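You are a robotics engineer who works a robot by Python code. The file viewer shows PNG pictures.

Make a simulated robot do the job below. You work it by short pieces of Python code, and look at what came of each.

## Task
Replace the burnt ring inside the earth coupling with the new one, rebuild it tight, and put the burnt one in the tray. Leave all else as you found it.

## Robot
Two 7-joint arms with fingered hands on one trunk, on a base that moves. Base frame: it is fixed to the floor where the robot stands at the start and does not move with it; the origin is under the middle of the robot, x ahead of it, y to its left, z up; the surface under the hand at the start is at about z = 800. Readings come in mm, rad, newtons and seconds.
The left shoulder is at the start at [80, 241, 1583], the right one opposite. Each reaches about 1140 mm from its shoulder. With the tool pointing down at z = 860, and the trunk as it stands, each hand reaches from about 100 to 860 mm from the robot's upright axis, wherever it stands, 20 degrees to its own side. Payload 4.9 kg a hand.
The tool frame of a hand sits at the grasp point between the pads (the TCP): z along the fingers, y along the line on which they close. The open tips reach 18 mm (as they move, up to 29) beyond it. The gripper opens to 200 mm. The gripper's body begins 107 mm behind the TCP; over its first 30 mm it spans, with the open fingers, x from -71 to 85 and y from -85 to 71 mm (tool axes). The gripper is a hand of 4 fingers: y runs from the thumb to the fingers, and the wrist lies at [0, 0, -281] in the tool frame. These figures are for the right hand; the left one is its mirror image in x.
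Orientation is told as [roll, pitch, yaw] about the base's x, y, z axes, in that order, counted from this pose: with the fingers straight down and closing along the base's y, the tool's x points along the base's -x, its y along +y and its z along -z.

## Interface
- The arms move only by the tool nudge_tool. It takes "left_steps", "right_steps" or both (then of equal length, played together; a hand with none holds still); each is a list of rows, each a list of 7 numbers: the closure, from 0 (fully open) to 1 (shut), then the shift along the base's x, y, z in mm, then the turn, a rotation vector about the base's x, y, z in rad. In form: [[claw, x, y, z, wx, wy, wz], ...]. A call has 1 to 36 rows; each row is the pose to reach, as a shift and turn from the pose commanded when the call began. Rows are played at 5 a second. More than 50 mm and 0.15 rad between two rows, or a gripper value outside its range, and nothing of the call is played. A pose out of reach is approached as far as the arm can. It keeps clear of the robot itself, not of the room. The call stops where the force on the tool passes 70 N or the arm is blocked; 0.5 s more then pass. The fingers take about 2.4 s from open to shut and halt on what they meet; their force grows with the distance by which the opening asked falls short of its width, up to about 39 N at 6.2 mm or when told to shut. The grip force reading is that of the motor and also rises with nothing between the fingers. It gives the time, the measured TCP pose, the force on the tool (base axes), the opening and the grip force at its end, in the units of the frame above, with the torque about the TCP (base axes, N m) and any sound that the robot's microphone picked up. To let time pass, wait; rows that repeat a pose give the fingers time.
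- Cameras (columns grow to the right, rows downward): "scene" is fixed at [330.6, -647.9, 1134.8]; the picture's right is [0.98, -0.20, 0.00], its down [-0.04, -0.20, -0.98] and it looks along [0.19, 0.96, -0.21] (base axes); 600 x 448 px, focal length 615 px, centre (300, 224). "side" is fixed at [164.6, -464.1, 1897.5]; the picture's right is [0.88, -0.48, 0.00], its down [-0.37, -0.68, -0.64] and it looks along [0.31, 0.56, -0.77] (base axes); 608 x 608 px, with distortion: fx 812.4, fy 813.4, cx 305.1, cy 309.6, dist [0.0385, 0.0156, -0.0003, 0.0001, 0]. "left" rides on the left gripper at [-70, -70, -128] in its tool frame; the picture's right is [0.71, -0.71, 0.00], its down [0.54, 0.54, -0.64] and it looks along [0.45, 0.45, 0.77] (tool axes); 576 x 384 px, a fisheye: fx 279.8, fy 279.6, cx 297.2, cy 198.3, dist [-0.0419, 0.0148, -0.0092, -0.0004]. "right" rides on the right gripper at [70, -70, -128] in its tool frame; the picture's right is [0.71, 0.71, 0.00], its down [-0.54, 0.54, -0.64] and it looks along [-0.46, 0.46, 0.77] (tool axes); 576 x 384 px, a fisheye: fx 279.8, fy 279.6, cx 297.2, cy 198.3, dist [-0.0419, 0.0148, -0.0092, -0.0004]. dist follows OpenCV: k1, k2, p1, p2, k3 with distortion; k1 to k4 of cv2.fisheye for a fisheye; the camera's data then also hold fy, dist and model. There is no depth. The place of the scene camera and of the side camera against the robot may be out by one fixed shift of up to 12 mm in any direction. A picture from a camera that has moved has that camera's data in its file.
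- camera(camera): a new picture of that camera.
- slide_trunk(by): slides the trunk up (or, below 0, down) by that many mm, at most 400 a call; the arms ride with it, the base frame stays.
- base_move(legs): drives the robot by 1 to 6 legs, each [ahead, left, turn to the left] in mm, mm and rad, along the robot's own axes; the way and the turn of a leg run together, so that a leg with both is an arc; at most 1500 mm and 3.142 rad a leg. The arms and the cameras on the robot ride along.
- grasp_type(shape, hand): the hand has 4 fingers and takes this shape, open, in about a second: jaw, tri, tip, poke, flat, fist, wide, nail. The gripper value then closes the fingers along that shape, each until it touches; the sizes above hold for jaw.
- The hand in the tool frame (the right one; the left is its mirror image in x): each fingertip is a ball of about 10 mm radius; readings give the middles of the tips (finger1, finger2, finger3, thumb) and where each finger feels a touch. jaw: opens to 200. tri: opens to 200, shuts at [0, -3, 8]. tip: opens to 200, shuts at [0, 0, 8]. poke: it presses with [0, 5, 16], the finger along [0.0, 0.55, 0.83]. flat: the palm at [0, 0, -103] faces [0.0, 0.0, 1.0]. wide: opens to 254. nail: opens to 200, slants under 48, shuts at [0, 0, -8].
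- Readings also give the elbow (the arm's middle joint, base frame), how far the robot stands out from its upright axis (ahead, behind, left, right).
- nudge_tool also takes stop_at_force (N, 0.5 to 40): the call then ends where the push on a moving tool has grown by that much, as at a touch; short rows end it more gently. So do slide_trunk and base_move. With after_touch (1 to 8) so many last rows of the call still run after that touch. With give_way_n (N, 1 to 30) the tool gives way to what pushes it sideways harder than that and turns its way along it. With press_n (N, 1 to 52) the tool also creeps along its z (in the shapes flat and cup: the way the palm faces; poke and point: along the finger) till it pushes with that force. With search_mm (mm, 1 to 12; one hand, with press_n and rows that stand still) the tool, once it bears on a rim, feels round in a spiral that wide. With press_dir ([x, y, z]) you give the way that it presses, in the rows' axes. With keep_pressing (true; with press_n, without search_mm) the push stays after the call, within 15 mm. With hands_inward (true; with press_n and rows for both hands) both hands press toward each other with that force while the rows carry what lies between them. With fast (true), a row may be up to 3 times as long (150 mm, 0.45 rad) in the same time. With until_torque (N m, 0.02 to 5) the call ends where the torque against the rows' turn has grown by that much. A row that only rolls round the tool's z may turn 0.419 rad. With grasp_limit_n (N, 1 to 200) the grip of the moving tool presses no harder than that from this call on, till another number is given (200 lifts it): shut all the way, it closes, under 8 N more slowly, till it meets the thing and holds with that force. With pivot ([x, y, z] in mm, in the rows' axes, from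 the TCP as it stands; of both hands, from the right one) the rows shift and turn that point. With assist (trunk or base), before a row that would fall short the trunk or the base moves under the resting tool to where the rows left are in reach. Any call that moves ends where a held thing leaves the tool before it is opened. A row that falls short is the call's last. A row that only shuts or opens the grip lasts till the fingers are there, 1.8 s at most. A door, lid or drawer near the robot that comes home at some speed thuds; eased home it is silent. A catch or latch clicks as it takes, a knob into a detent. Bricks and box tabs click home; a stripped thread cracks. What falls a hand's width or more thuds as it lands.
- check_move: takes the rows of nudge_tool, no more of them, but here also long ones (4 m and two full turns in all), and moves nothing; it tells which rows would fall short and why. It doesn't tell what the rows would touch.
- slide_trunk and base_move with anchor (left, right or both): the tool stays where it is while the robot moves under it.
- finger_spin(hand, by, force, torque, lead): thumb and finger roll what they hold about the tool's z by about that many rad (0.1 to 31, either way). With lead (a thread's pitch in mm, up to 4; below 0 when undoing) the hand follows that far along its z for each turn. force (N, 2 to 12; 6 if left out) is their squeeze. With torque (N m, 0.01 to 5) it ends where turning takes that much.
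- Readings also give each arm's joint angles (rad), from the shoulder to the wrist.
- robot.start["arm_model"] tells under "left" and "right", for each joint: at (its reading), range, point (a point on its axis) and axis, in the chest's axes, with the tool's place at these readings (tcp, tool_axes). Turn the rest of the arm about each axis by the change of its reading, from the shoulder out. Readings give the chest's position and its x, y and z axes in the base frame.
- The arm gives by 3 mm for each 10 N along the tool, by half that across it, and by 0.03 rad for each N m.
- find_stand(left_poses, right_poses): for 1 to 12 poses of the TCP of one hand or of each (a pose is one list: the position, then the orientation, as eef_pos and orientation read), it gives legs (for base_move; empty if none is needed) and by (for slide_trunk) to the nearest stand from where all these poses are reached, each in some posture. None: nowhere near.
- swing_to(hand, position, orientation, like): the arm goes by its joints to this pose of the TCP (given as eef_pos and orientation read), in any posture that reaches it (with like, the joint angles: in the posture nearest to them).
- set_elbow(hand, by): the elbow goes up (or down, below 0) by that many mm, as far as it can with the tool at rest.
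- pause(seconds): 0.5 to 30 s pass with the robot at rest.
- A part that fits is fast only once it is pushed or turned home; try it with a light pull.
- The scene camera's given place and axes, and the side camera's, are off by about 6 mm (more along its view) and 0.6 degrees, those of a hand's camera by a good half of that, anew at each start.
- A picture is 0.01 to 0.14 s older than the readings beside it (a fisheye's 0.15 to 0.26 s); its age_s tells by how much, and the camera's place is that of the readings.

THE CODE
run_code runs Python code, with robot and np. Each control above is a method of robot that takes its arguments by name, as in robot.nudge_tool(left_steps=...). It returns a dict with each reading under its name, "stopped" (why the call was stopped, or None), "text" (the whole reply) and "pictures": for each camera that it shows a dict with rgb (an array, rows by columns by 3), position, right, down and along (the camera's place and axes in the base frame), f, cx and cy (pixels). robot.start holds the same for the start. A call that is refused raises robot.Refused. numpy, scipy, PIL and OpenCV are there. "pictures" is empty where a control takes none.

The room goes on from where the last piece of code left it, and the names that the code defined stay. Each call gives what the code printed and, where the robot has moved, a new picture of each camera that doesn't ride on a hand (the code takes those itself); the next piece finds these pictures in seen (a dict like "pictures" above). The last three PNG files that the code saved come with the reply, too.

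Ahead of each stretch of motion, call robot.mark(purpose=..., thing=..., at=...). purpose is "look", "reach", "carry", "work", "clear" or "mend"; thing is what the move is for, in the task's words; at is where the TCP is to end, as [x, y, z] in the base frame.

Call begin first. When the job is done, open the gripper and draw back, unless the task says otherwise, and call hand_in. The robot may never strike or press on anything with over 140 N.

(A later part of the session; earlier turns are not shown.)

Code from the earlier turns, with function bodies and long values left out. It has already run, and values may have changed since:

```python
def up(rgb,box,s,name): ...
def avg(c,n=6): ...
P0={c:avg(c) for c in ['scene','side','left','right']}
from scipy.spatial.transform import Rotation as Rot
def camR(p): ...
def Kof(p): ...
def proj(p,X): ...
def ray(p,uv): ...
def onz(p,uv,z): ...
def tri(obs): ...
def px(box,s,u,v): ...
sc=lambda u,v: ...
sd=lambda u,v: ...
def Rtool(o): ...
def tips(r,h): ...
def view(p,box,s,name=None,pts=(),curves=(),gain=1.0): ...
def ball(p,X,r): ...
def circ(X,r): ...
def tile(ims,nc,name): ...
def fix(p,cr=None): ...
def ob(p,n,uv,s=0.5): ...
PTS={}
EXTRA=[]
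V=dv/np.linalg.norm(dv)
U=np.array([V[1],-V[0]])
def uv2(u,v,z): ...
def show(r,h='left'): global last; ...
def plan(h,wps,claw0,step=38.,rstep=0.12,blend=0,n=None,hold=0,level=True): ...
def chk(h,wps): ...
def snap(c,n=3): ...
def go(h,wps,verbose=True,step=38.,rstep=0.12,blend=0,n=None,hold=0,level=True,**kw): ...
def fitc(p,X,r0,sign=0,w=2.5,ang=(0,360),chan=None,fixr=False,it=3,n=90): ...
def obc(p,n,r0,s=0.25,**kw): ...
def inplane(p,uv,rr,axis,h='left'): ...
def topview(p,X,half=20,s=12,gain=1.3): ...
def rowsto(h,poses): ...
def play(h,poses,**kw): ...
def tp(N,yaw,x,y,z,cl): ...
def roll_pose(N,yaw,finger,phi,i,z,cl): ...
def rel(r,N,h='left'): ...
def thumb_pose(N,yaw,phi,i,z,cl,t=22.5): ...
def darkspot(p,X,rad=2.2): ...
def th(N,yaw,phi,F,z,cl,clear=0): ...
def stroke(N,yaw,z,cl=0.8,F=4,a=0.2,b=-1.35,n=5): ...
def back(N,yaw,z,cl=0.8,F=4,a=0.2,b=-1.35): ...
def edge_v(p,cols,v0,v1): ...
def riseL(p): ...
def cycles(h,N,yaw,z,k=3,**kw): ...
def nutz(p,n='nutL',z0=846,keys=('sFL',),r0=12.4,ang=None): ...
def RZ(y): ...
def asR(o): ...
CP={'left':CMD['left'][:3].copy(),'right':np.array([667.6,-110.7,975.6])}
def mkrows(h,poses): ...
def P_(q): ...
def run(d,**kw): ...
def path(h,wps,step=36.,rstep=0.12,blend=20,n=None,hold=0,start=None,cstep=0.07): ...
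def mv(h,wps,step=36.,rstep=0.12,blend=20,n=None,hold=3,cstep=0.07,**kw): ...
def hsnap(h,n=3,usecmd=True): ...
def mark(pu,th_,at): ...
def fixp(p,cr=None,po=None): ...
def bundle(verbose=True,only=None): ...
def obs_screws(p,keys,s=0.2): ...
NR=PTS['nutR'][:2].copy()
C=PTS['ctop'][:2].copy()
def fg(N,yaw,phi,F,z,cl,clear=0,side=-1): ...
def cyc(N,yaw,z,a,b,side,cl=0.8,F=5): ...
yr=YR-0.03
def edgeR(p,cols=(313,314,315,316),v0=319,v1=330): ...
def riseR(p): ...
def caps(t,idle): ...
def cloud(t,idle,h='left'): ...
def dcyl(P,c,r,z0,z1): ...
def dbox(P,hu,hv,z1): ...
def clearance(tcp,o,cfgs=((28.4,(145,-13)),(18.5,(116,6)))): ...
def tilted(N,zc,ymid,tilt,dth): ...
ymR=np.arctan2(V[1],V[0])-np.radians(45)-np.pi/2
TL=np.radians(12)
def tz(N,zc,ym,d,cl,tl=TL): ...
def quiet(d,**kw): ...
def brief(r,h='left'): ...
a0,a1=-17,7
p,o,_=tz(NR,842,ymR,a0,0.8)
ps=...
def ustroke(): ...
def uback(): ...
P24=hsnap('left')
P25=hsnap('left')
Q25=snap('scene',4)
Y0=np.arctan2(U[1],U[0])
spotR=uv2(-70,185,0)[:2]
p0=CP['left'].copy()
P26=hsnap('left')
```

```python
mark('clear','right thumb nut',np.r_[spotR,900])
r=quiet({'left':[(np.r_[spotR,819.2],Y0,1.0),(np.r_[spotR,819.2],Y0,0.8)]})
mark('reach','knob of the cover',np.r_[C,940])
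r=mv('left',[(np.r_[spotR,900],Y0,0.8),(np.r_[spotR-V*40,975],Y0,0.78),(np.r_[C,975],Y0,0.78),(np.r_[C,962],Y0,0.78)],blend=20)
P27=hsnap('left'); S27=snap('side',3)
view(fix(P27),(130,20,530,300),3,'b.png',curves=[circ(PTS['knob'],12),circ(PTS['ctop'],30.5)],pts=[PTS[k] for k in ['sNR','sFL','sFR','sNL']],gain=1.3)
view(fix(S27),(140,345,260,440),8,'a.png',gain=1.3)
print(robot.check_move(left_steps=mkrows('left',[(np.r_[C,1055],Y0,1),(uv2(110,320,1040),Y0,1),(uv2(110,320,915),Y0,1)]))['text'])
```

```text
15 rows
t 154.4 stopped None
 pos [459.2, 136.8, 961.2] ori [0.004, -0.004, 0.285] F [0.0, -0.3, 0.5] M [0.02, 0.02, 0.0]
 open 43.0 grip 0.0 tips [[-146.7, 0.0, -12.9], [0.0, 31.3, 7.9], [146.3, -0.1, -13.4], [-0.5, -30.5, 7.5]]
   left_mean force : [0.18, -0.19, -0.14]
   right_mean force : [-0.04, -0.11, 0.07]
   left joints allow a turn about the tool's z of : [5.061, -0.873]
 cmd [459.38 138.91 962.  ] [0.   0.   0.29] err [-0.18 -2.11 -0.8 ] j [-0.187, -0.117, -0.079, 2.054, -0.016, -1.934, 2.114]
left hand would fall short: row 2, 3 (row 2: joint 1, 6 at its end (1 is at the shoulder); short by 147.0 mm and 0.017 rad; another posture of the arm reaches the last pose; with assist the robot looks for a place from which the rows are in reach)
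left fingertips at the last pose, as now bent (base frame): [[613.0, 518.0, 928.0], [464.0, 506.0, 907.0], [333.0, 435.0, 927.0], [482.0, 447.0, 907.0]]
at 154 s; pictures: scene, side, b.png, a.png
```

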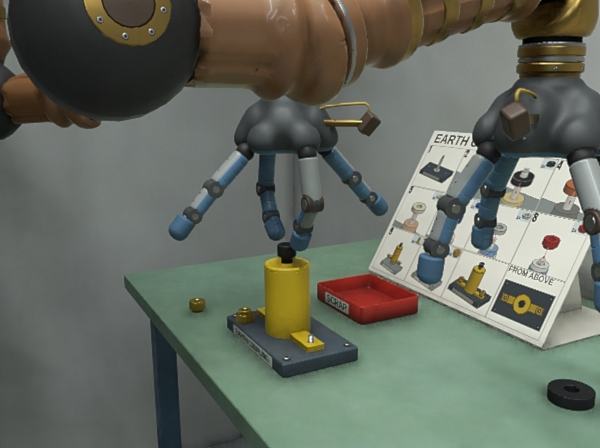

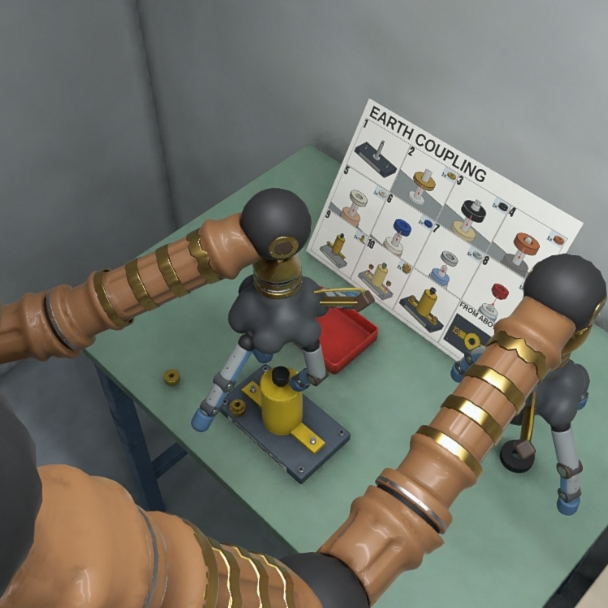

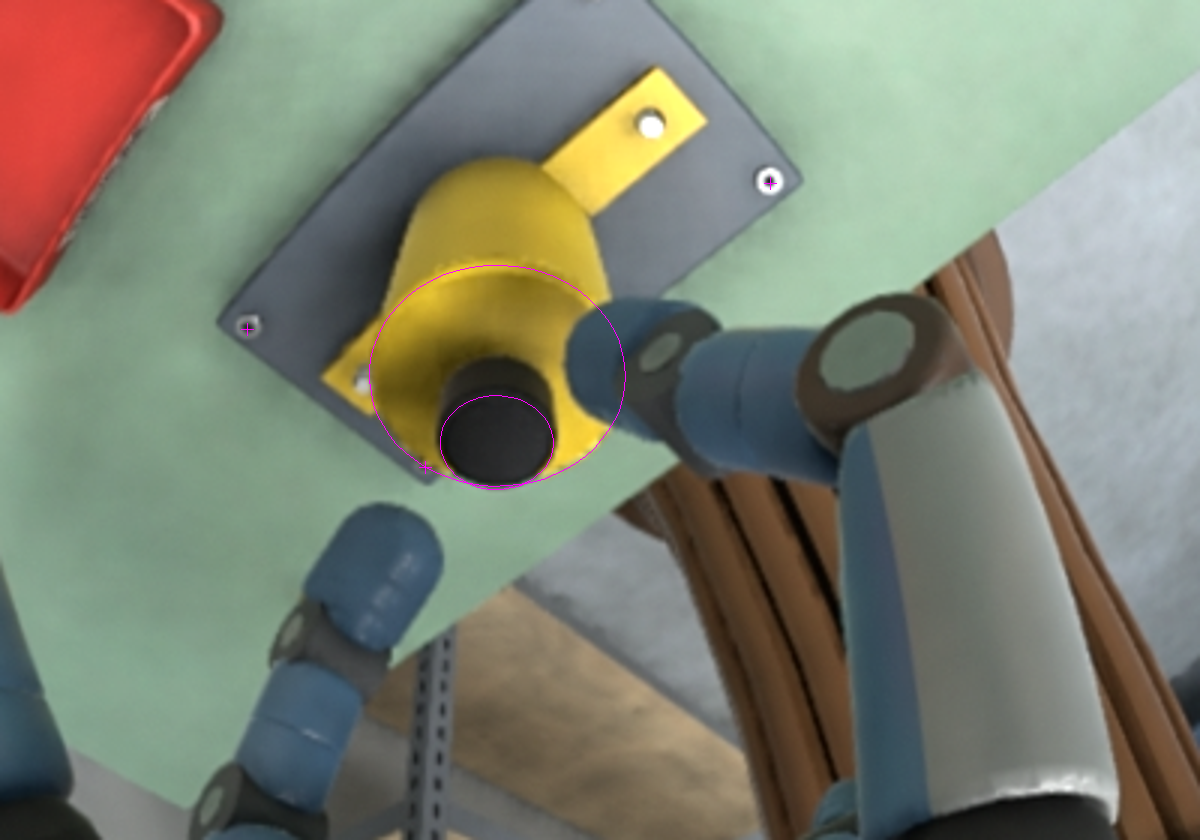

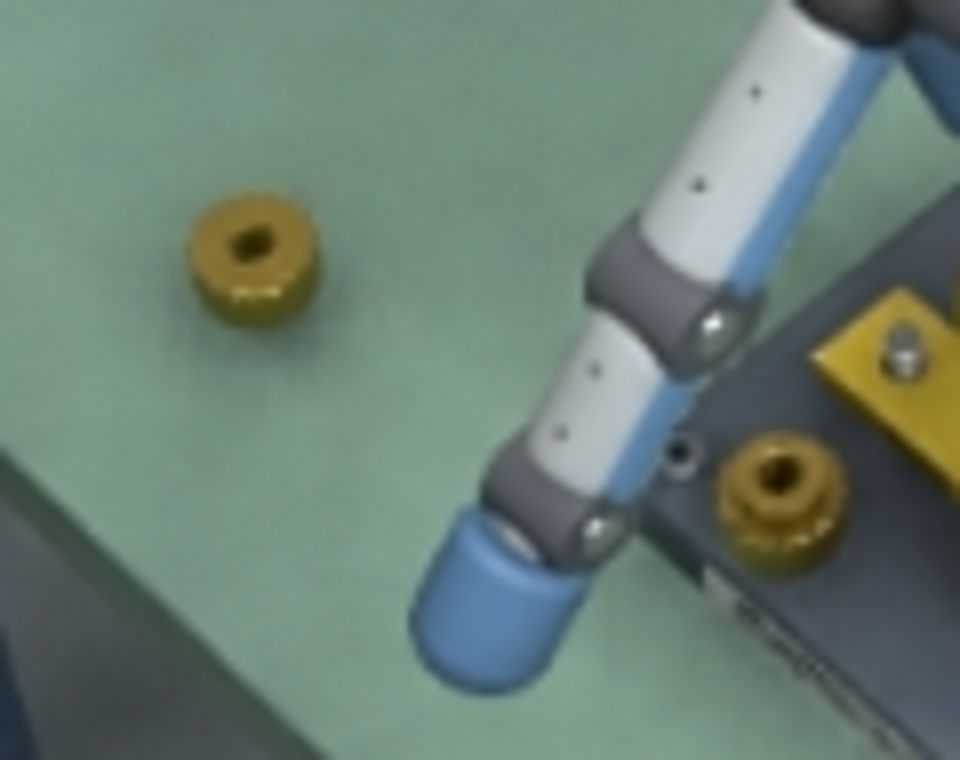

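```python
spotC=uv2(110,315,0)[:2]
print(robot.check_move(left_steps=mkrows('left',[(np.r_[C,1050],Y0,1),(uv2(20,70,1050),Y0,1),(uv2(50,160,985),Y0,1),(np.r_[spotC,960],Y0,1),(np.r_[spotC,915],Y0,1)]))['text'])
obs_screws(P27,['sFL','sNR'])
ps=path('left',[(np.r_[C,940],Y0,0.8)],step=12)+[(np.r_[C,940],Y0,1.0)]*3
r=run({'left':ps},grasp_limit_n=22)
mark('carry','cover: lift it off and set it aside',np.r_[spotC,920])
r=run({'left':[(np.r_[C,940+d],Y0,1.0) for d in (3,7,12,18,24,24,24)]},stop_at_force=12)
Q28=snap('scene',3)
view(fix(Q28),(210,190,380,390),6,'a.png',gain=1.2)
```

```text
every row is in reach
left fingertips at the last pose, as now bent (base frame): [[615.0, 513.0, 928.0], [466.0, 501.0, 907.0], [335.0, 430.0, 927.0], [483.0, 442.0, 907.0]]
sFL [ 1.   -0.51] -64
sNR [ 1.1  -0.01] -178
t 157.4 stopped None
 pos [459.8, 138.9, 938.4] ori [0.004, -0.004, 0.285] F [0.3, -0.7, 0.1] M [0.0, -0.03, 0.0]
 open 23.0 grip 21.8 tips [[-128.3, -0.3, 1.4], [-0.3, 19.7, 6.9], [124.4, 0.1, 2.1], [0.8, -18.3, 7.1]]
   left_mean force : [0.39, 0.1, -0.06]
   left_touch : [None, [1.5, 12.7, 7.7], None, [0.6, -13.2, 6.4]]
   right_mean force : [0.09, -0.03, -0.17]
   left joints allow a turn about the tool's z of : [5.236, -0.873]
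 cmd [459.38 138.91 940.  ] [0.   0.   0.29] err [ 0.42 -0.01 -1.6 ] j [-0.183, -0.129, -0.077, 2.011, -0.016, -1.876, 2.112]
t 159.0 stopped None
 pos [460.6, 137.6, 964.2] ori [0.003, -0.004, 0.285] F [-0.4, 0.1, -2.7] M [-0.03, -0.01, 0.01]
 open 23.1 grip 21.7 tips [[-127.5, -0.4, 1.3], [-0.3, 19.7, 6.9], [115.9, 0.3, 6.3], [0.8, -18.3, 7.1]]
   left_mean force : [-0.2, 0.22, -2.09]
   left_touch : [None, [1.0, 13.0, 7.6], None, [0.8, -13.2, 7.4]]
   right_mean force : [0.03, -0.13, 0.33]
   left joints allow a turn about the tool's z of : [5.061, -0.873]
 cmd [459.38 138.91 964.  ] [0.   0.   0.29] err [ 1.22 -1.31  0.2 ] j [-0.182, -0.117, -0.079, 2.061, -0.016, -1.939, 2.11]
at 159 s; pictures: scene, side, a.png
```

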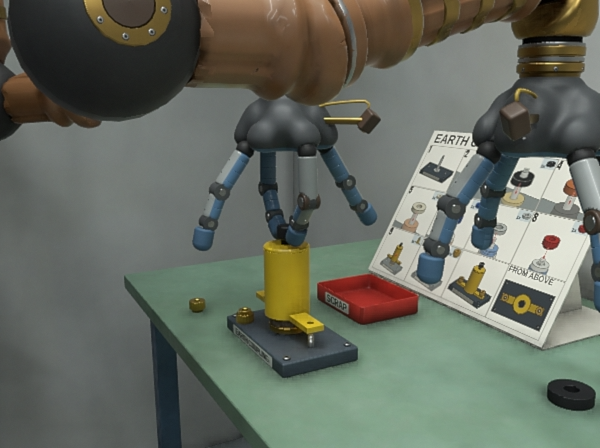

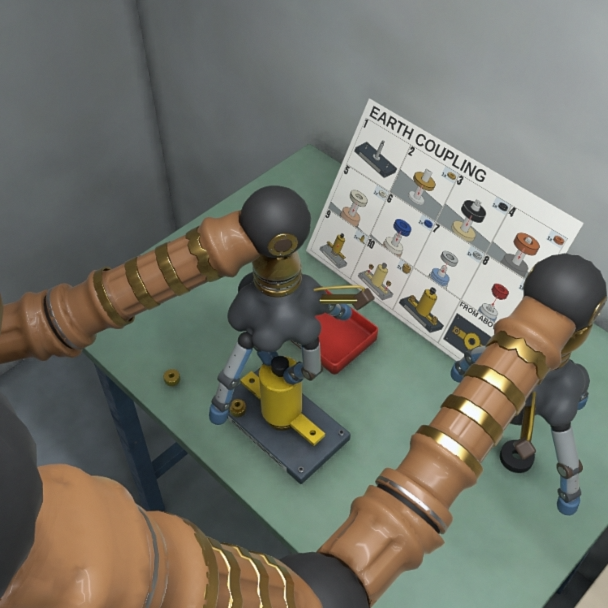

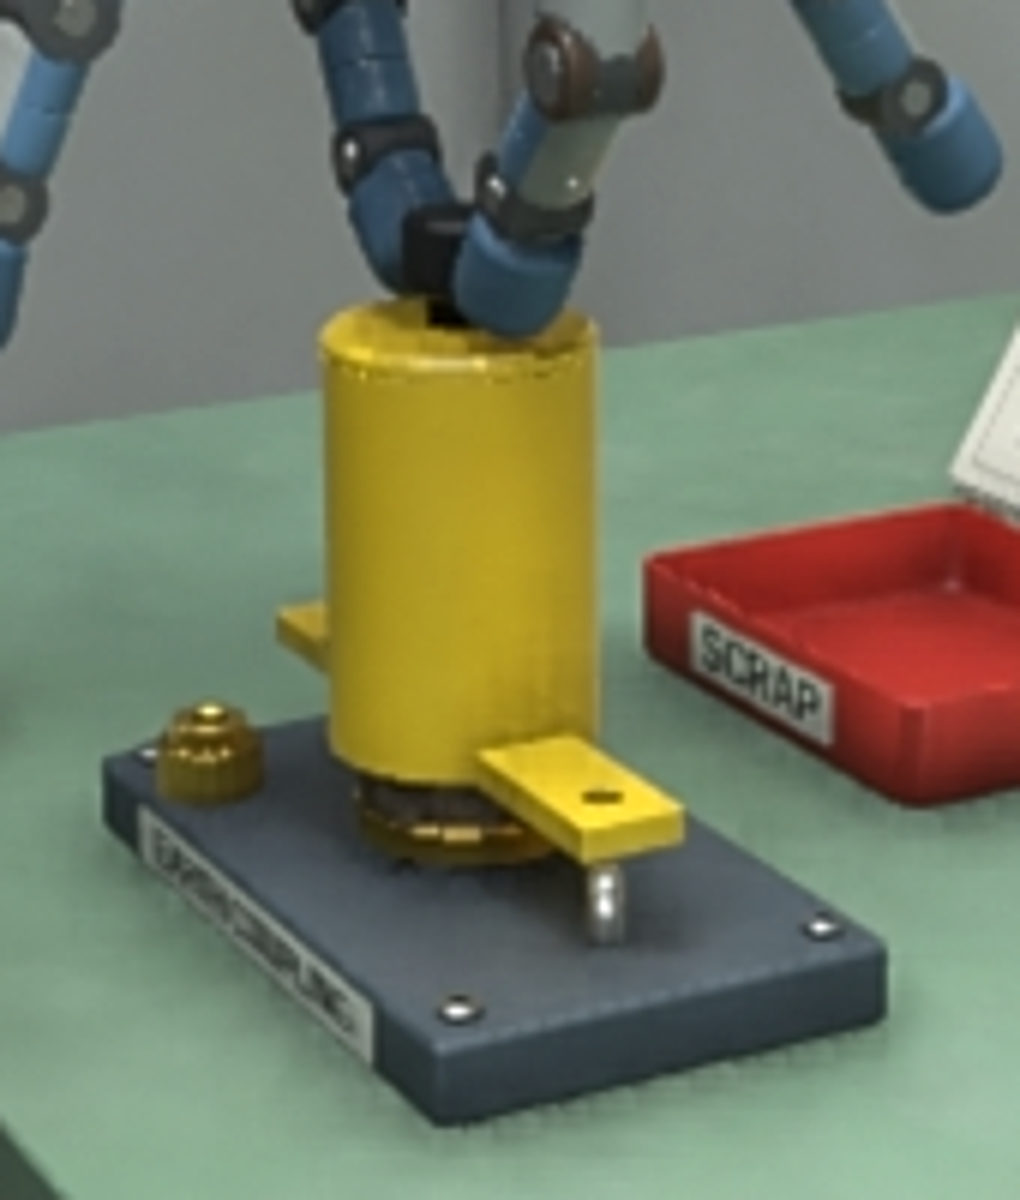

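```python
ps=path('left',[(np.r_[C,1048],Y0,1.0)],step=20)
ps+=path('left',[(uv2(20,70,1048),Y0,1),(uv2(50,160,985),Y0,1),(np.r_[spotC,965],Y0,1),(np.r_[spotC,931],Y0,1)],start=(np.r_[C,1048],RZ(Y0),1.0),step=30,blend=25)
print(len(ps)); r=run({'left':ps})
r=run({'left':[(np.r_[spotC,z],Y0,1.0) for z in np.arange(928,912,-2.0)]},stop_at_force=4)
Q29=snap('scene',8); S29=snap('side',6)
view(fix(Q29),(240,245,340,365),10,'a.png',gain=1.2)
view(fix(S29),(215,360,345,480),9,'b.png',gain=1.2)
```

```text
22
t 168.9 stopped None
 pos [474.9, 472.2, 930.8] ori [0.003, -0.004, 0.285] F [0.0, 0.3, -2.5] M [-0.03, -0.01, -0.05]
 open 23.2 grip 21.8 tips [[-127.5, -0.4, 1.3], [-0.3, 19.7, 6.9], [115.9, 0.3, 6.3], [0.8, -18.3, 7.1]]
   left_touch : [None, [1.5, 13.2, 6.3], None, [1.7, -12.8, 6.9]]
   left joints allow a turn about the tool's z of : [4.363, -1.571]
 cmd [474.63 472.22 931.  ] [0.   0.   0.29] err [ 0.27 -0.02 -0.2 ] j [1.637, 0.016, -1.119, 1.852, 0.016, -1.852, 1.34]
t 171.0 stopped stopped in row 8 (left hand): the force on the tool changed by as much as was asked; the commanded pose now lies on the row's line, as far along as the tool got
 pos [474.5, 471.9, 918.7] ori [0.003, -0.004, 0.285] F [0.3, 0.2, -1.7] M [-0.02, -0.03, -0.01]
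 open 23.2 grip 21.7 tips [[-127.5, -0.4, 1.3], [-0.3, 19.7, 6.9], [115.9, 0.3, 6.3], [0.8, -18.3, 7.1]]
   left_touch : [None, [0.7, 12.9, 6.4], None, [1.7, -13.0, 6.9]]
   left joints allow a turn about the tool's z of : [4.363, -1.571]
   stopped in row 8 (left hand) : the force on the tool changed by as much as was asked; the commanded pose now lies on the row's line, as far along as the tool got
 cmd [474.63 472.22 918.7 ] [0.   0.   0.29] err [-0.13 -0.32  0.  ] j [1.634, 0.009, -1.11, 1.826, 0.009, -1.824, 1.333]
at 171 s; pictures: scene, side, a.png, b.png
```

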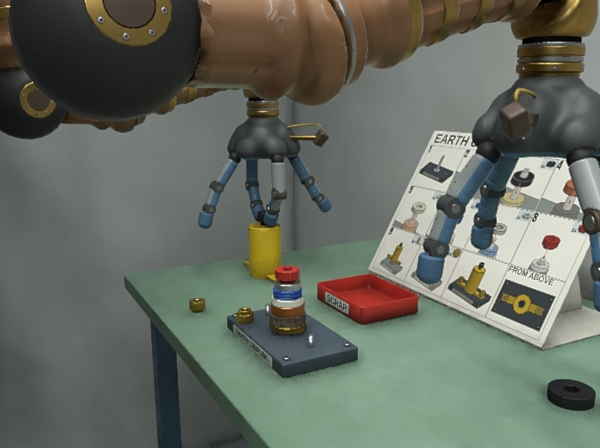

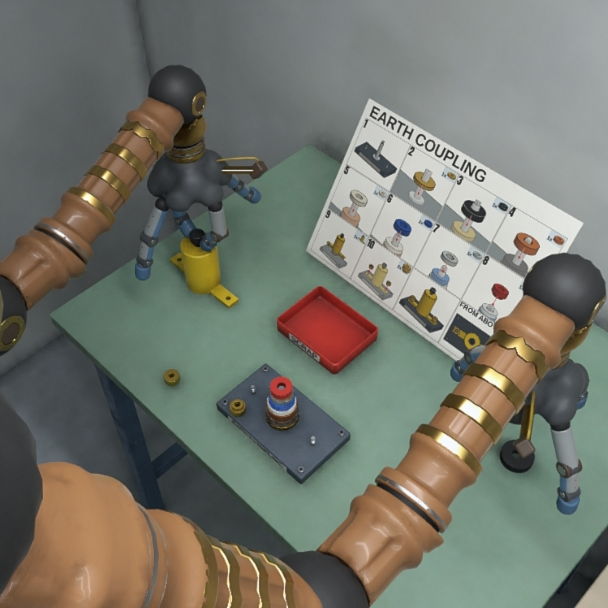

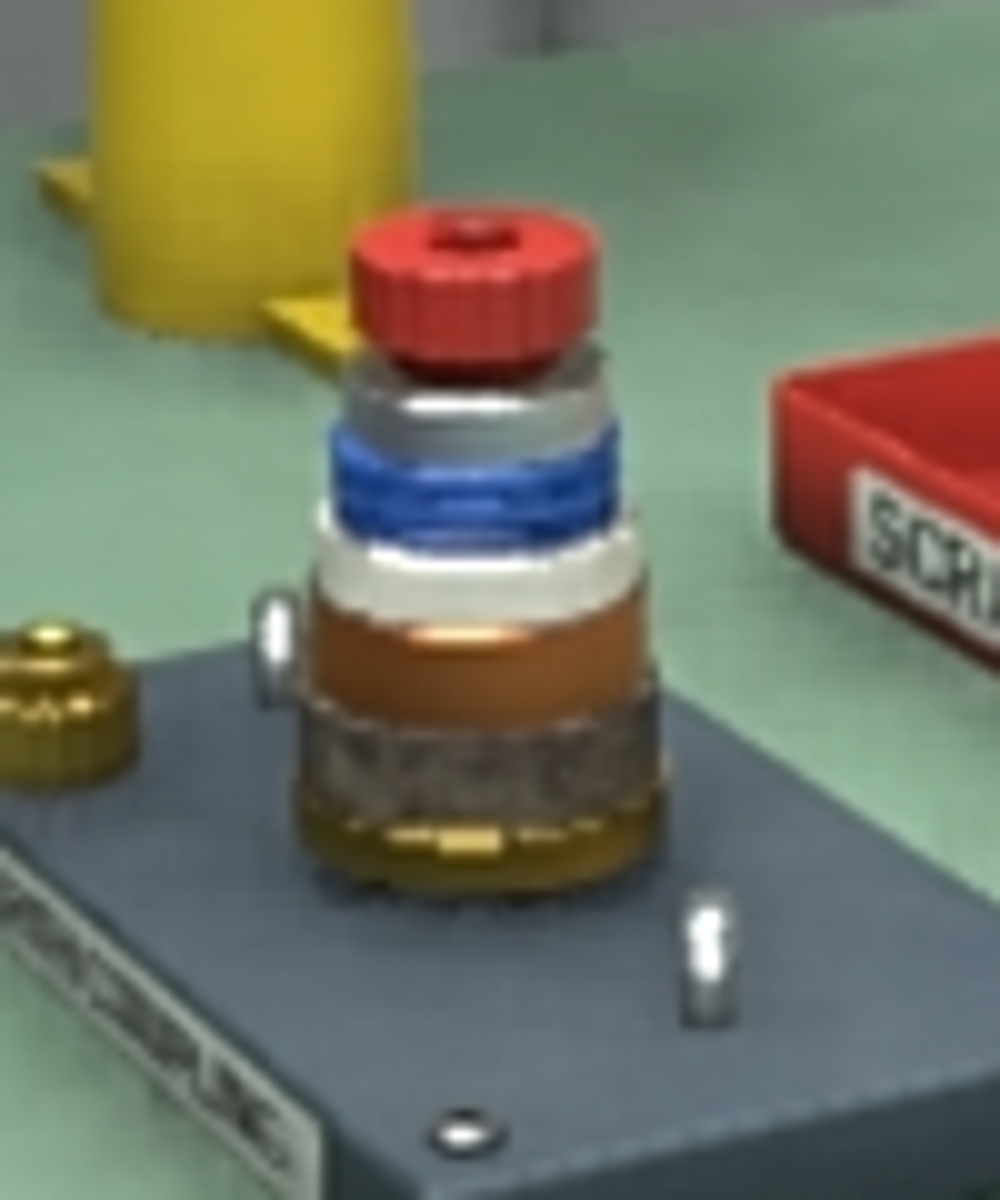

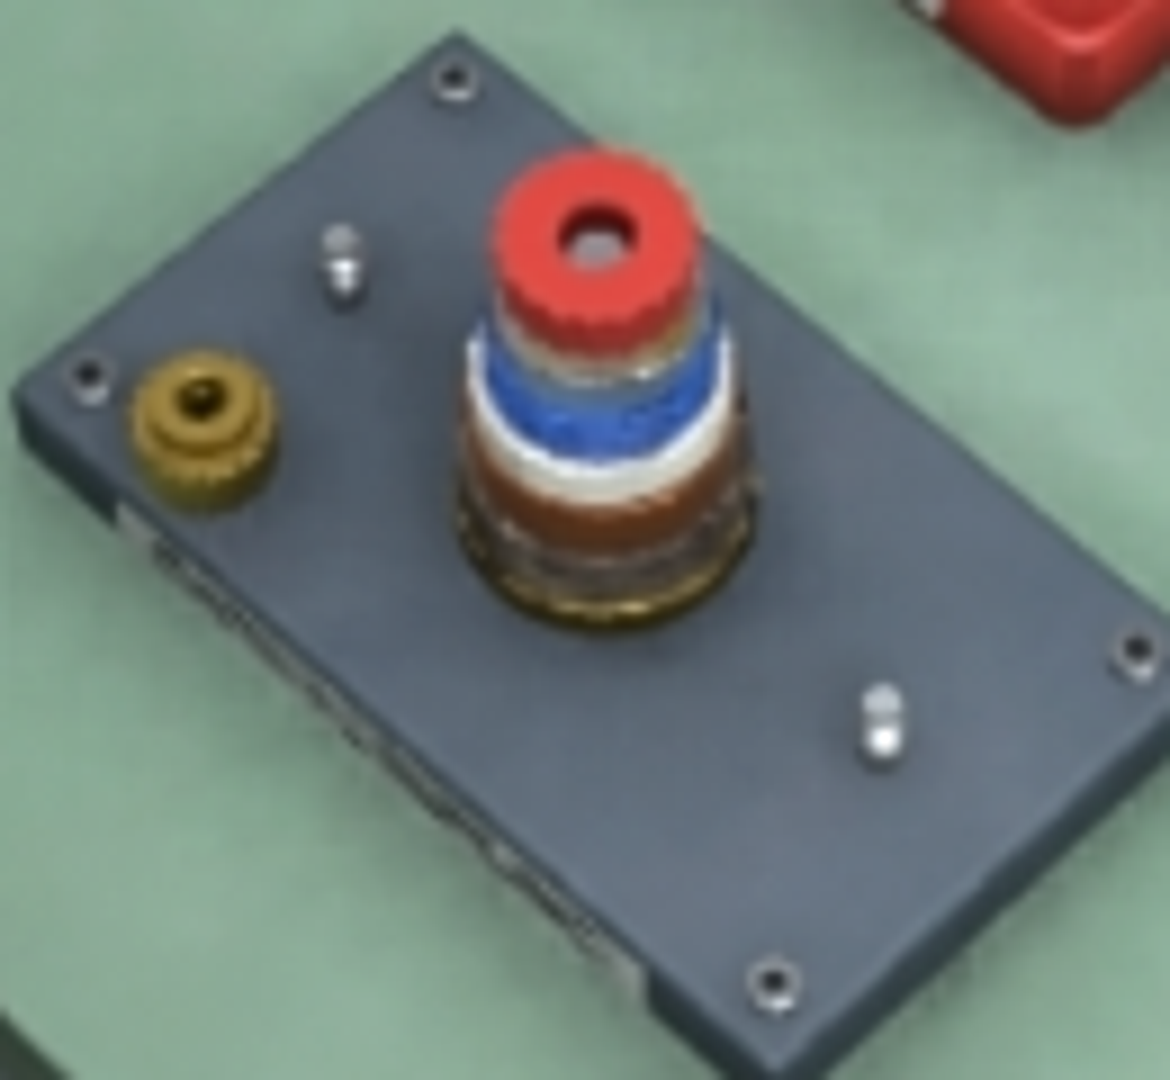

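```python
sc2=lambda u,v:px((240,245),10,u,v); sd2=lambda u,v:px((215,360),9,u,v)
for n,a,b in [('red',(476,238),(598,236)),('studR',(711,899),(881,700)),('studL',(273,600),(341,240))]:
    ob(Q29,n,sc2(*a),.4); ob(S29,n,sd2(*b),.4)
ob(Q29,'loose',sc2(46,640),.5); ob(S29,'loose',sd2(203,396),.4)
EXTRA.append(lambda p:list((p['red']-p['ctop'])[:2]/.5)+list((p['studR']-p['nutR'])[:2]/.25)+list((p['studL']-p['nutL'])[:2]/.25)+[(p['studR'][2]-p['studL'][2])/.2])
bundle()
Fs=fix(Q29); C3=PTS['red'][:2]
dirc=Fs['position'][:2]-C3; dirc/=np.linalg.norm(dirc)
def zfront(v,r):
    zs=np.arange(800,930,0.1); vv=proj(Fs,np.c_[np.tile(C3+dirc*r,(len(zs),1)),zs])[:,1]; return zs[np.argmin(np.abs(vv-sc2(0,v)[1]))]
for nm,l,r_,vt,vb,z in [('red',351,601,274,366,898),('grey',343,609,398,461,880),('blue',331,619,467,552,870),('white',317,640,558,624,860),('copper',312,650,630,727,850),('burnt',302,660,732,826,838),('brass',297,664,830,897,828)]:
    s=abs(np.diff(proj(Fs,[np.r_[C3-np.array([-dirc[1],dirc[0]])*10,z],np.r_[C3+np.array([-dirc[1],dirc[0]])*10,z]])[:,0])[0])/20
    d=(r_-l)/10/s; print(nm,'dia',round(d,1),'top',zfront(vt,d/2).round(1),'bottom',zfront(vb,d/2).round(1),'lateral',round(((sc2((l+r_)/2,0)[0])-proj(Fs,np.r_[C3,z])[0,0])/s,2))
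print(fitc(S29,PTS['red'],16.5,sign=-1,chan=[1,-.5,-.5],ang=(0,150)))
print(fitc(S29,PTS['red'],6,sign=1,chan=[1,0,0],w=2))
print(fitc(P0['right'],[739,-88.5,812],23.5,sign=1,chan=[0,1,0],w=4,ang=(-30,120)),fitc(P0['right'],[739,-88.5,812],8,sign=1,chan=[0,1,0],w=3,ang=(-30,120)))
```

```text
scene [-4.02 -3.71 -2.24] [-0.95 -8.62  6.69] sd [2.09 1.78 2.44 1.95 2.28 3.  ]
side [-0.23 -2.71 -0.35] [-1.95  2.05 -2.11] sd [4.45 4.13 2.22 3.31 3.55 1.96]
left [-0.15 -1.57  1.74] [-5.46  7.98 -1.94] sd [0.81 1.02 0.97 3.63 2.95 2.18]
right [ 0.75 -0.3   0.03] [0.38 0.97 0.21] sd [1.84 2.41 2.5  4.93 4.5  4.98]
ctop [459.4  138.84 914.55] sd [0.49 0.64 0.95] res [0.2, 0.4]
knob [459.37 138.84 940.44] sd [0.52 0.69 0.92] res [0.1, 0.2]
loose [404.92 183.37 838.99] sd [0.71 1.28 1.41] res [0.1, 0.1]
new [738.67 -88.5  815.88] sd [3.08 3.87 2.58] res [0.0, 0.0]
nutL [440.59 202.35 845.07] sd [0.51 0.56 0.99] res [0.1, 0.3, 0.1, 0.0]
nutR [478.23  75.77 845.12] sd [0.46 0.61 1.  ] res [0.6, 0.0, 0.2]
red [459.57 138.71 907.4 ] sd [0.54 0.74 0.9 ] res [0.3, 0.2]
sFL [477.51 231.83 821.87] sd [0.53 0.57 0.92] res [0.2, 0.1, 0.1, 0.0, 0.2, 0.1, 0.1, 0.0]
sFR [525.15  71.08 821.94] sd [0.51 0.57 0.9 ] res [0.5, 0.3, 0.1, 0.2, 0.1, 0.1, 0.2, 0.2, 0.1]
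sNL [393.3  206.87 821.82] sd [0.55 0.57 0.92] res [0.2, 0.2, 0.1, 0.0]
sNR [441.19  46.4  821.87] sd [0.5  0.53 0.91] res [0.5, 0.1, 0.1, 0.0]
studL [440.52 202.33 836.25] sd [0.53 0.6  0.92] res [0.5, 0.1]
studR [478.32  75.89 836.3 ] sd [0.5  0.64 0.92] res [0.3, 0.7]
pose offs [[-0.5, 0.1, 0.3], [-0.1, 0.0, -0.0], [0.3, -0.7, -0.5], [0.5, -0.1, 0.5], [0.4, 0.4, -0.4], [0.6, 0.3, -0.9], [0.7, -0.3, -0.4], [-0.3, 1.6, 0.3], [-0.7, -0.2, 0.5], [-0.5, 0.1, 0.4]]
red dia 33.7 top 907.5 bottom 894.8 lateral 0.3
grey dia 36.1 top 890.8 bottom 882.0 lateral 0.07
blue dia 39.2 top 881.7 bottom 869.9 lateral -0.19
white dia 44.0 top 869.9 bottom 860.7 lateral 0.16
copper dia 46.2 top 860.2 bottom 846.6 lateral 0.37
burnt dia 49.1 top 846.5 bottom 833.2 lateral 0.22
brass dia 50.4 top 832.9 bottom 823.5 lateral 0.03
(array([459.04, 138.99, 907.4 ]), np.float64(16.434821241635394), np.float64(0.06795770599488726), 38)
(array([459.06, 138.18, 907.4 ]), np.float64(6.499317301765888), np.float64(0.1475303705056441), 90)
(array([741.7 , -86.89, 812.  ]), np.float64(25.272328530190475), np.float64(0.08637201944102912), 38) (array([741.3 , -87.44, 812.  ]), np.float64(8.969582081189774), np.float64(0.12956044426579538), 38)
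at 171 s; pictures: none, as the robot has not moved
```

```python
NR=PTS['studR'][:2].copy(); NL=PTS['studL'][:2].copy(); C=(PTS['ctop'][:2]+PTS['red'][:2])/2
mark('clear','cover',np.r_[spotC,950])
r=quiet({'left':[(np.r_[spotC,917.8],Y0,1.0),(np.r_[spotC,917.8],Y0,0.78)]}); brief(r)
LN=PTS['loose'][:2].copy(); YN=Y0-np.radians(12)
mark('mend','fallen left thumb nut: pick it up',np.r_[LN,839])
r=mv('left',[(np.r_[spotC,962],Y0,0.78),(np.r_[LN+V*20,950],YN,0.78),(np.r_[LN,925],YN,0.79),(np.r_[LN,868],YN,0.79)],blend=20)
P30=hsnap('left')
view(fix(P30),(130,20,530,300),3,'b.png',curves=[circ(PTS['loose'],8),circ(PTS['loose']-[0,0,5],12.4),circ(PTS['red'],16.5)],pts=[PTS[k] for k in ['sNR','sFL','sFR','sNL','studL','studR']],gain=1.3)
```

```text
t 172.6 None pos [473.5, 471.8, 917.9] Fm None F [0.7, -0.1, 0.2] M [-0.03, 0.02, 0.02] op 44.0 touch None {}
17 rows
t 176.7 stopped None
 pos [404.3, 182.2, 867.9] ori [0.003, -0.005, 0.08] F [0.5, -0.7, 0.0] M [-0.04, 0.01, 0.01]
 open 43.3 grip 0.1 tips [[-143.7, 0.4, -10.6], [0.0, 31.4, 8.0], [142.3, 0.5, -10.3], [-0.1, -31.7, 7.6]]
   left_mean force : [0.02, 0.14, -0.11]
   right_mean force : [0.1, 0.09, -0.14]
   left joints allow a turn about the tool's z of : [0.0, -2.443]
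 cmd [404.92 183.37 868.  ] [0.   0.   0.08] err [-0.62 -1.17 -0.1 ] j [1.182, -0.597, -0.817, 1.979, -0.424, -1.538, 1.204]
at 177 s; pictures: scene, side, b.png
```

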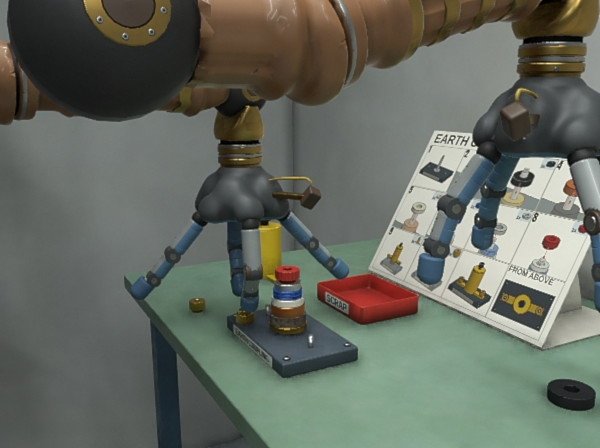

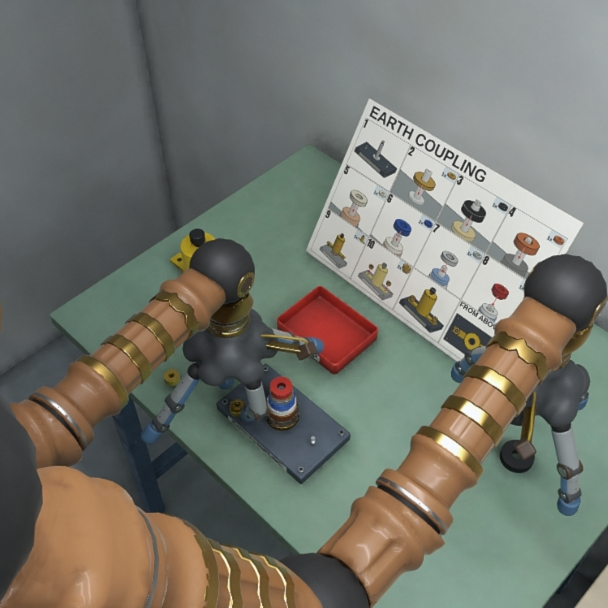

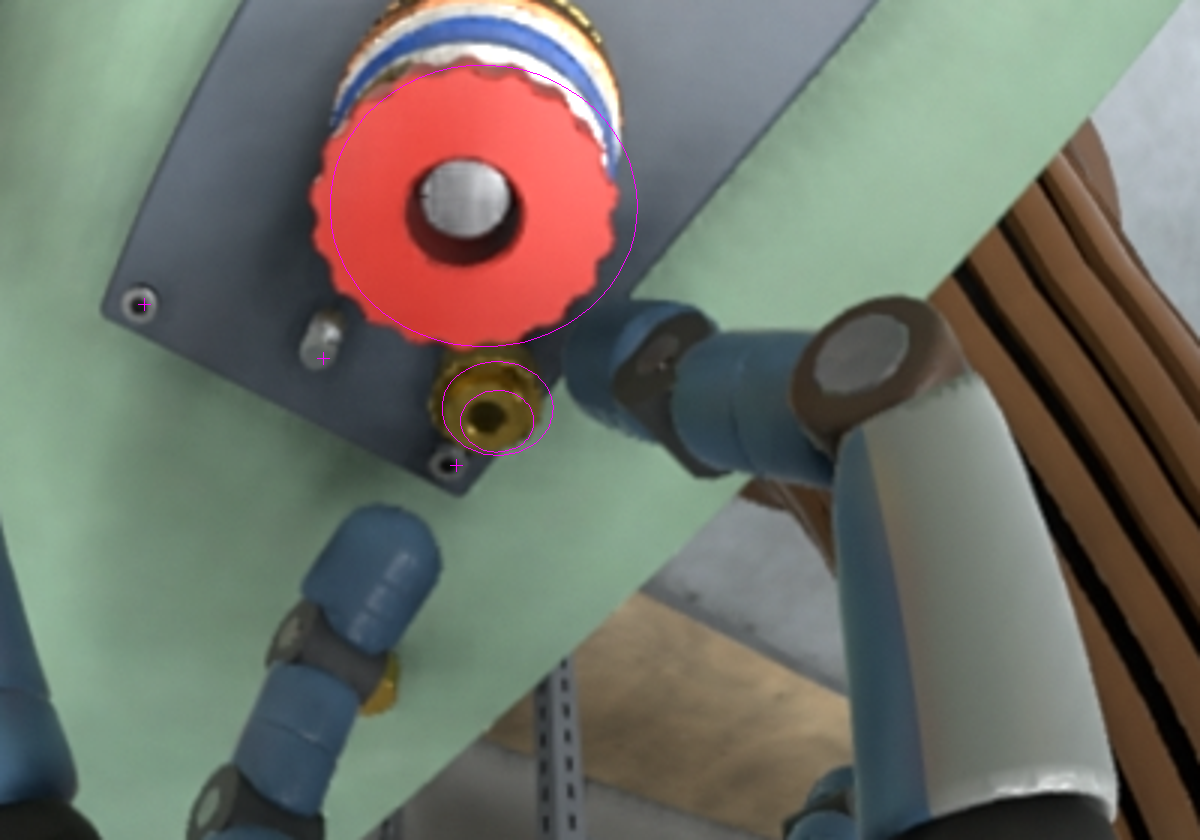

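```python
def hoff(p,keys):
    ds=[darkspot(p,PTS[k]) for k in keys]; print([(k,np.round(d[0],2).tolist(),round(d[1])) for k,d in zip(keys,ds)]); return -np.mean([d[0] for d in ds],0)
print('hand off',hoff(P30,['sFL','sNL']))
X,rr,e,k=fitc(P30,PTS['red']+[1,2,0],16.5,sign=-1,chan=[1,-.5,-.5],w=3); print(X,rr,e)
Xn=onz(fix(P30),px((130,20),3,488,417),838.5); print(Xn); 
X2=fitc(P30,np.r_[Xn[:2],833.3],12.4,sign=-1,chan=[1,.5,-1.5],w=2.5,ang=(40,230),fixr=True); print(X2)
tg=(Xn[:2]+X2[0][:2])/2; YN=Y0-np.radians(20)
r=run({'left':path('left',[(np.r_[tg,845],YN,0.8)],step=12)+[(np.r_[tg,z],YN,0.8) for z in (842,840,838.7,838.7,838.7)]},stop_at_force=6)
P31=hsnap('left')
view(fix(P31),(200,60,400,260),5,'b.png',curves=[circ(np.r_[tg,838.5],8),circ(np.r_[tg,833.3],12.4)],gain=1.4)
```

```text
[('sFL', [1.04, 1.48], -68), ('sNL', [1.44, 1.62], -47)]
hand off [-1.24 -1.55]
[461.02 140.33 907.4 ] 16.356903283492247 0.2519757722808471
[406.99 184.29 838.5 ]
(array([407.39, 184.95, 833.3 ]), 12.4, np.float64(0.17298944238913627), 48)
t 179.0 stopped None
 pos [407.7, 184.7, 838.2] ori [-0.002, -0.002, -0.062] F [-0.3, -0.8, 4.3] M [-0.12, 0.0, -0.01]
 open 40.8 grip 0.1 tips [[-143.7, 0.4, -10.6], [0.1, 30.3, 7.9], [143.4, 0.8, -10.4], [-0.3, -28.9, 7.1]]
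   left_mean force : [0.54, -0.61, 4.21]
   left_touch : [None, [2.5, 28.2, 18.5], None, [0.4, -31.1, 19.3]]
   right_mean force : [-0.02, -0.23, -0.03]
   left joints allow a turn about the tool's z of : [0.0, -2.443]
 cmd [407.19 184.62 838.7 ] [ 0.    0.   -0.06] err [ 0.51  0.08 -0.5 ] j [1.143, -0.548, -0.796, 1.904, -0.379, -1.503, 1.108]
at 179 s; pictures: scene, side, b.png
```

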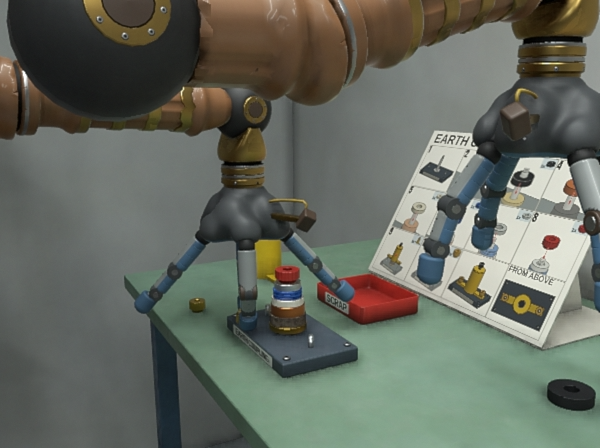

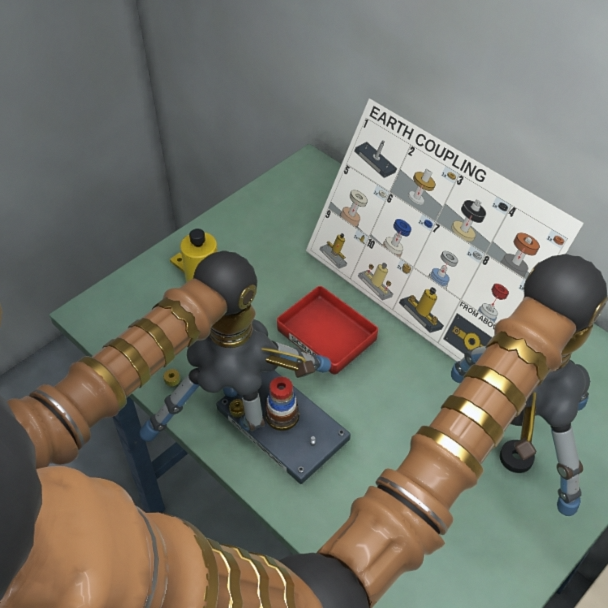

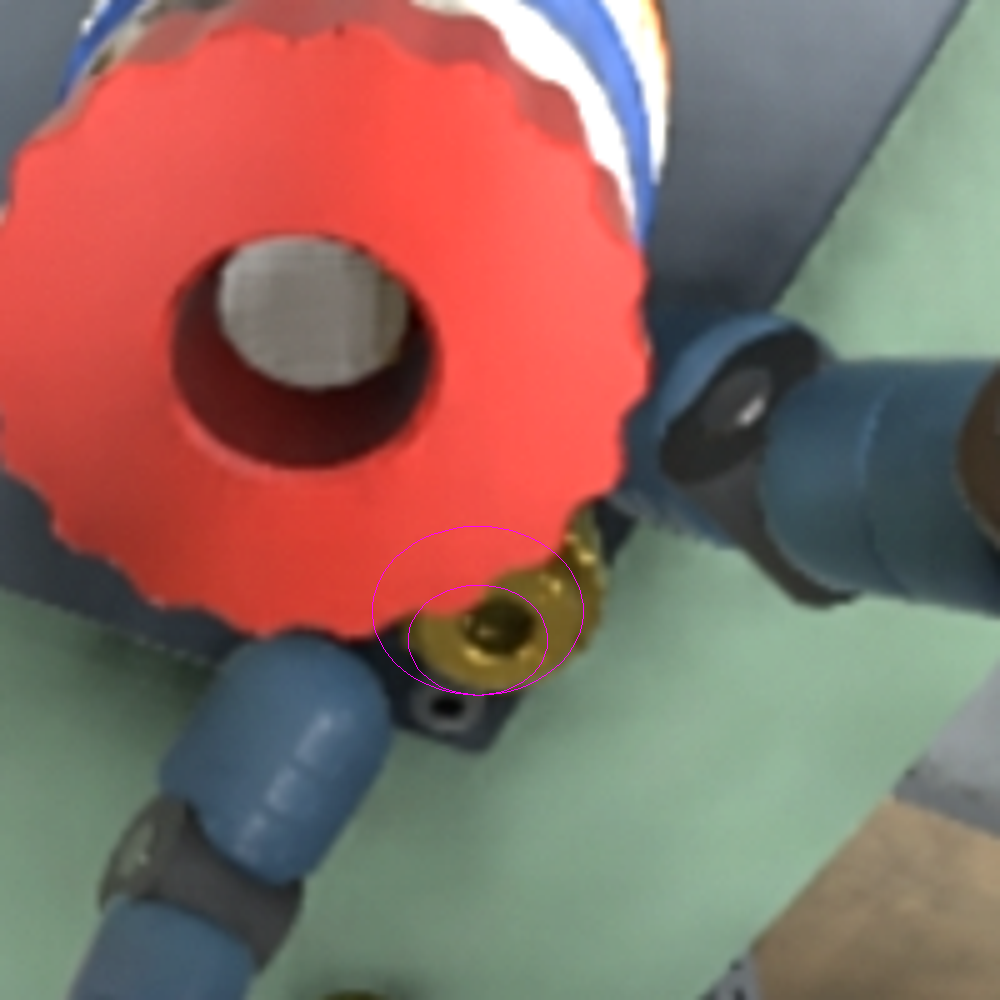

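```python
tg2=tg+np.array([-0.1,-1.8])
r=run({'left':[(np.r_[tg2,839.6],YN,0.81)]+[(np.r_[tg2,839.6],YN,1.0)]*3},grasp_limit_n=10)
r=mv('left',[(np.r_[tg2,850],YN,1.0),(np.r_[tg2-U*6+V*8,945],YN,1.0)],step=22)
P32=hsnap('left')
view(fix(P32),(220,100,380,260),6,'b.png',gain=1.3)
def RL(psi,th=-np.pi/2): return Rot.from_rotvec([th,0,0])*RZ(psi)
def RR(psi,th=np.pi/2): return Rot.from_rotvec([th,0,0])*RZ(psi)
for H in [np.array([470,20,1060.])]:
  for pl,pr in [(0,np.pi/2),(0,-np.pi/2),(np.pi/4,np.pi/4),(-np.pi/4,-np.pi/4),(-np.pi/2,0),(np.pi/2,0)]:
    Lr=[(np.r_[CP['left'][:2],1000],YN,1),(H+[0,60,0],RL(pl),1),(H+[0,8,0],RL(pl),1),(H+[0,8,0],RL(pl),1)]
    Rr=[(CP['right'],0.0,0.8),(H+[0,-130,0],RR(pr),0.8),(H+[0,-60,0],RR(pr),0.8),(H+[0,-8,0],RR(pr),0.8)]
    t=robot.check_move(left_steps=mkrows('left',Lr),right_steps=mkrows('right',Rr))['text']
    print(round(pl,2),round(pr,2),[l for l in t.split('\n') if 'fingertips' not in l])
```

```text
t 180.0 stopped stopped in row 3 (left hand): the held thing left the tool; the commanded pose is now the measured one
 pos [407.0, 182.5, 838.9] ori [0.0, -0.001, -0.062] F [0.1, 0.3, 0.4] M [0.05, 0.01, 0.03]
 open 36.0 grip 9.8 tips [[-127.3, 0.6, 1.3], [0.3, 19.7, 3.7], [127.1, -0.2, 1.5], [0.6, -21.4, 5.1]]
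   left_mean force : [0.01, 0.51, -0.77]
   left_touch : [None, [3.5, 11.9, 6.5], None, [1.4, -14.4, 5.2]]
   right_mean force : [0.6, -0.24, 0.36]
   left joints allow a turn about the tool's z of : [0.0, -2.443]
   stopped in row 3 (left hand) : the held thing left the tool; the commanded pose is now the measured one
 cmd [407.09 182.82 839.6 ] [ 0.    0.   -0.06] err [-0.09 -0.32 -0.7 ] j [1.141, -0.55, -0.798, 1.904, -0.384, -1.499, 1.112]
13 rows
t 181.1 stopped stopped in row 3 (left hand): the held thing left the tool; the commanded pose is now the measured one
 pos [407.3, 184.2, 841.0] ori [0.0, -0.003, -0.062] F [0.9, -0.5, 4.7] M [0.02, 0.02, -0.01]
 open 30.9 grip 5.0 tips [[-126.5, 0.5, 1.4], [-0.3, 17.6, 3.8], [130.9, -0.1, -0.2], [-0.6, -19.9, 6.4]]
   left_touch : [None, [2.2, 11.8, 8.2], None, [2.2, -13.3, 8.2]]
   left joints allow a turn about the tool's z of : [0.0, -2.443]
   stopped in row 3 (left hand) : the held thing left the tool; the commanded pose is now the measured one
 cmd [407.09 182.82 841.03] [ 0.    0.   -0.06] err [ 0.21  1.38 -0.03] j [1.14, -0.55, -0.798, 1.909, -0.384, -1.506, 1.112]
0 1.57 ['left hand would fall short: row 2, 3, 4 (row 2: joint 1, 6 at its end (1 is at the shoulder); short by 93.0 mm and 1.1 rad; another posture of the arm reaches the last pose; with assist the robot looks for a place from which the rows are in reach)']
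0 -1.57 ['left hand would fall short: row 2, 3, 4 (row 2: joint 1, 6 at its end (1 is at the shoulder); short by 93.0 mm and 1.1 rad; another posture of the arm reaches the last pose; with assist the robot looks for a place from which the rows are in reach)']
0.79 0.79 ['left hand would fall short: row 2, 3, 4 (row 2: joint 1, 6 at its end (1 is at the shoulder); short by 99.0 mm and 1.274 rad; another posture of the arm reaches the last pose; with assist the robot looks for a place from which the rows are in reach)']
-0.79 -0.79 ['every row is in reach']
-1.57 0 ['every row is in reach']
1.57 0 ['left hand would fall short: row 2, 3, 4 (row 2: joint 1, 6 at its end (1 is at the shoulder); short by 103.0 mm and 1.623 rad; another posture of the arm reaches the last pose; with assist the robot looks for a place from which the rows are in reach)']
at 181 s; pictures: scene, side, b.png
```

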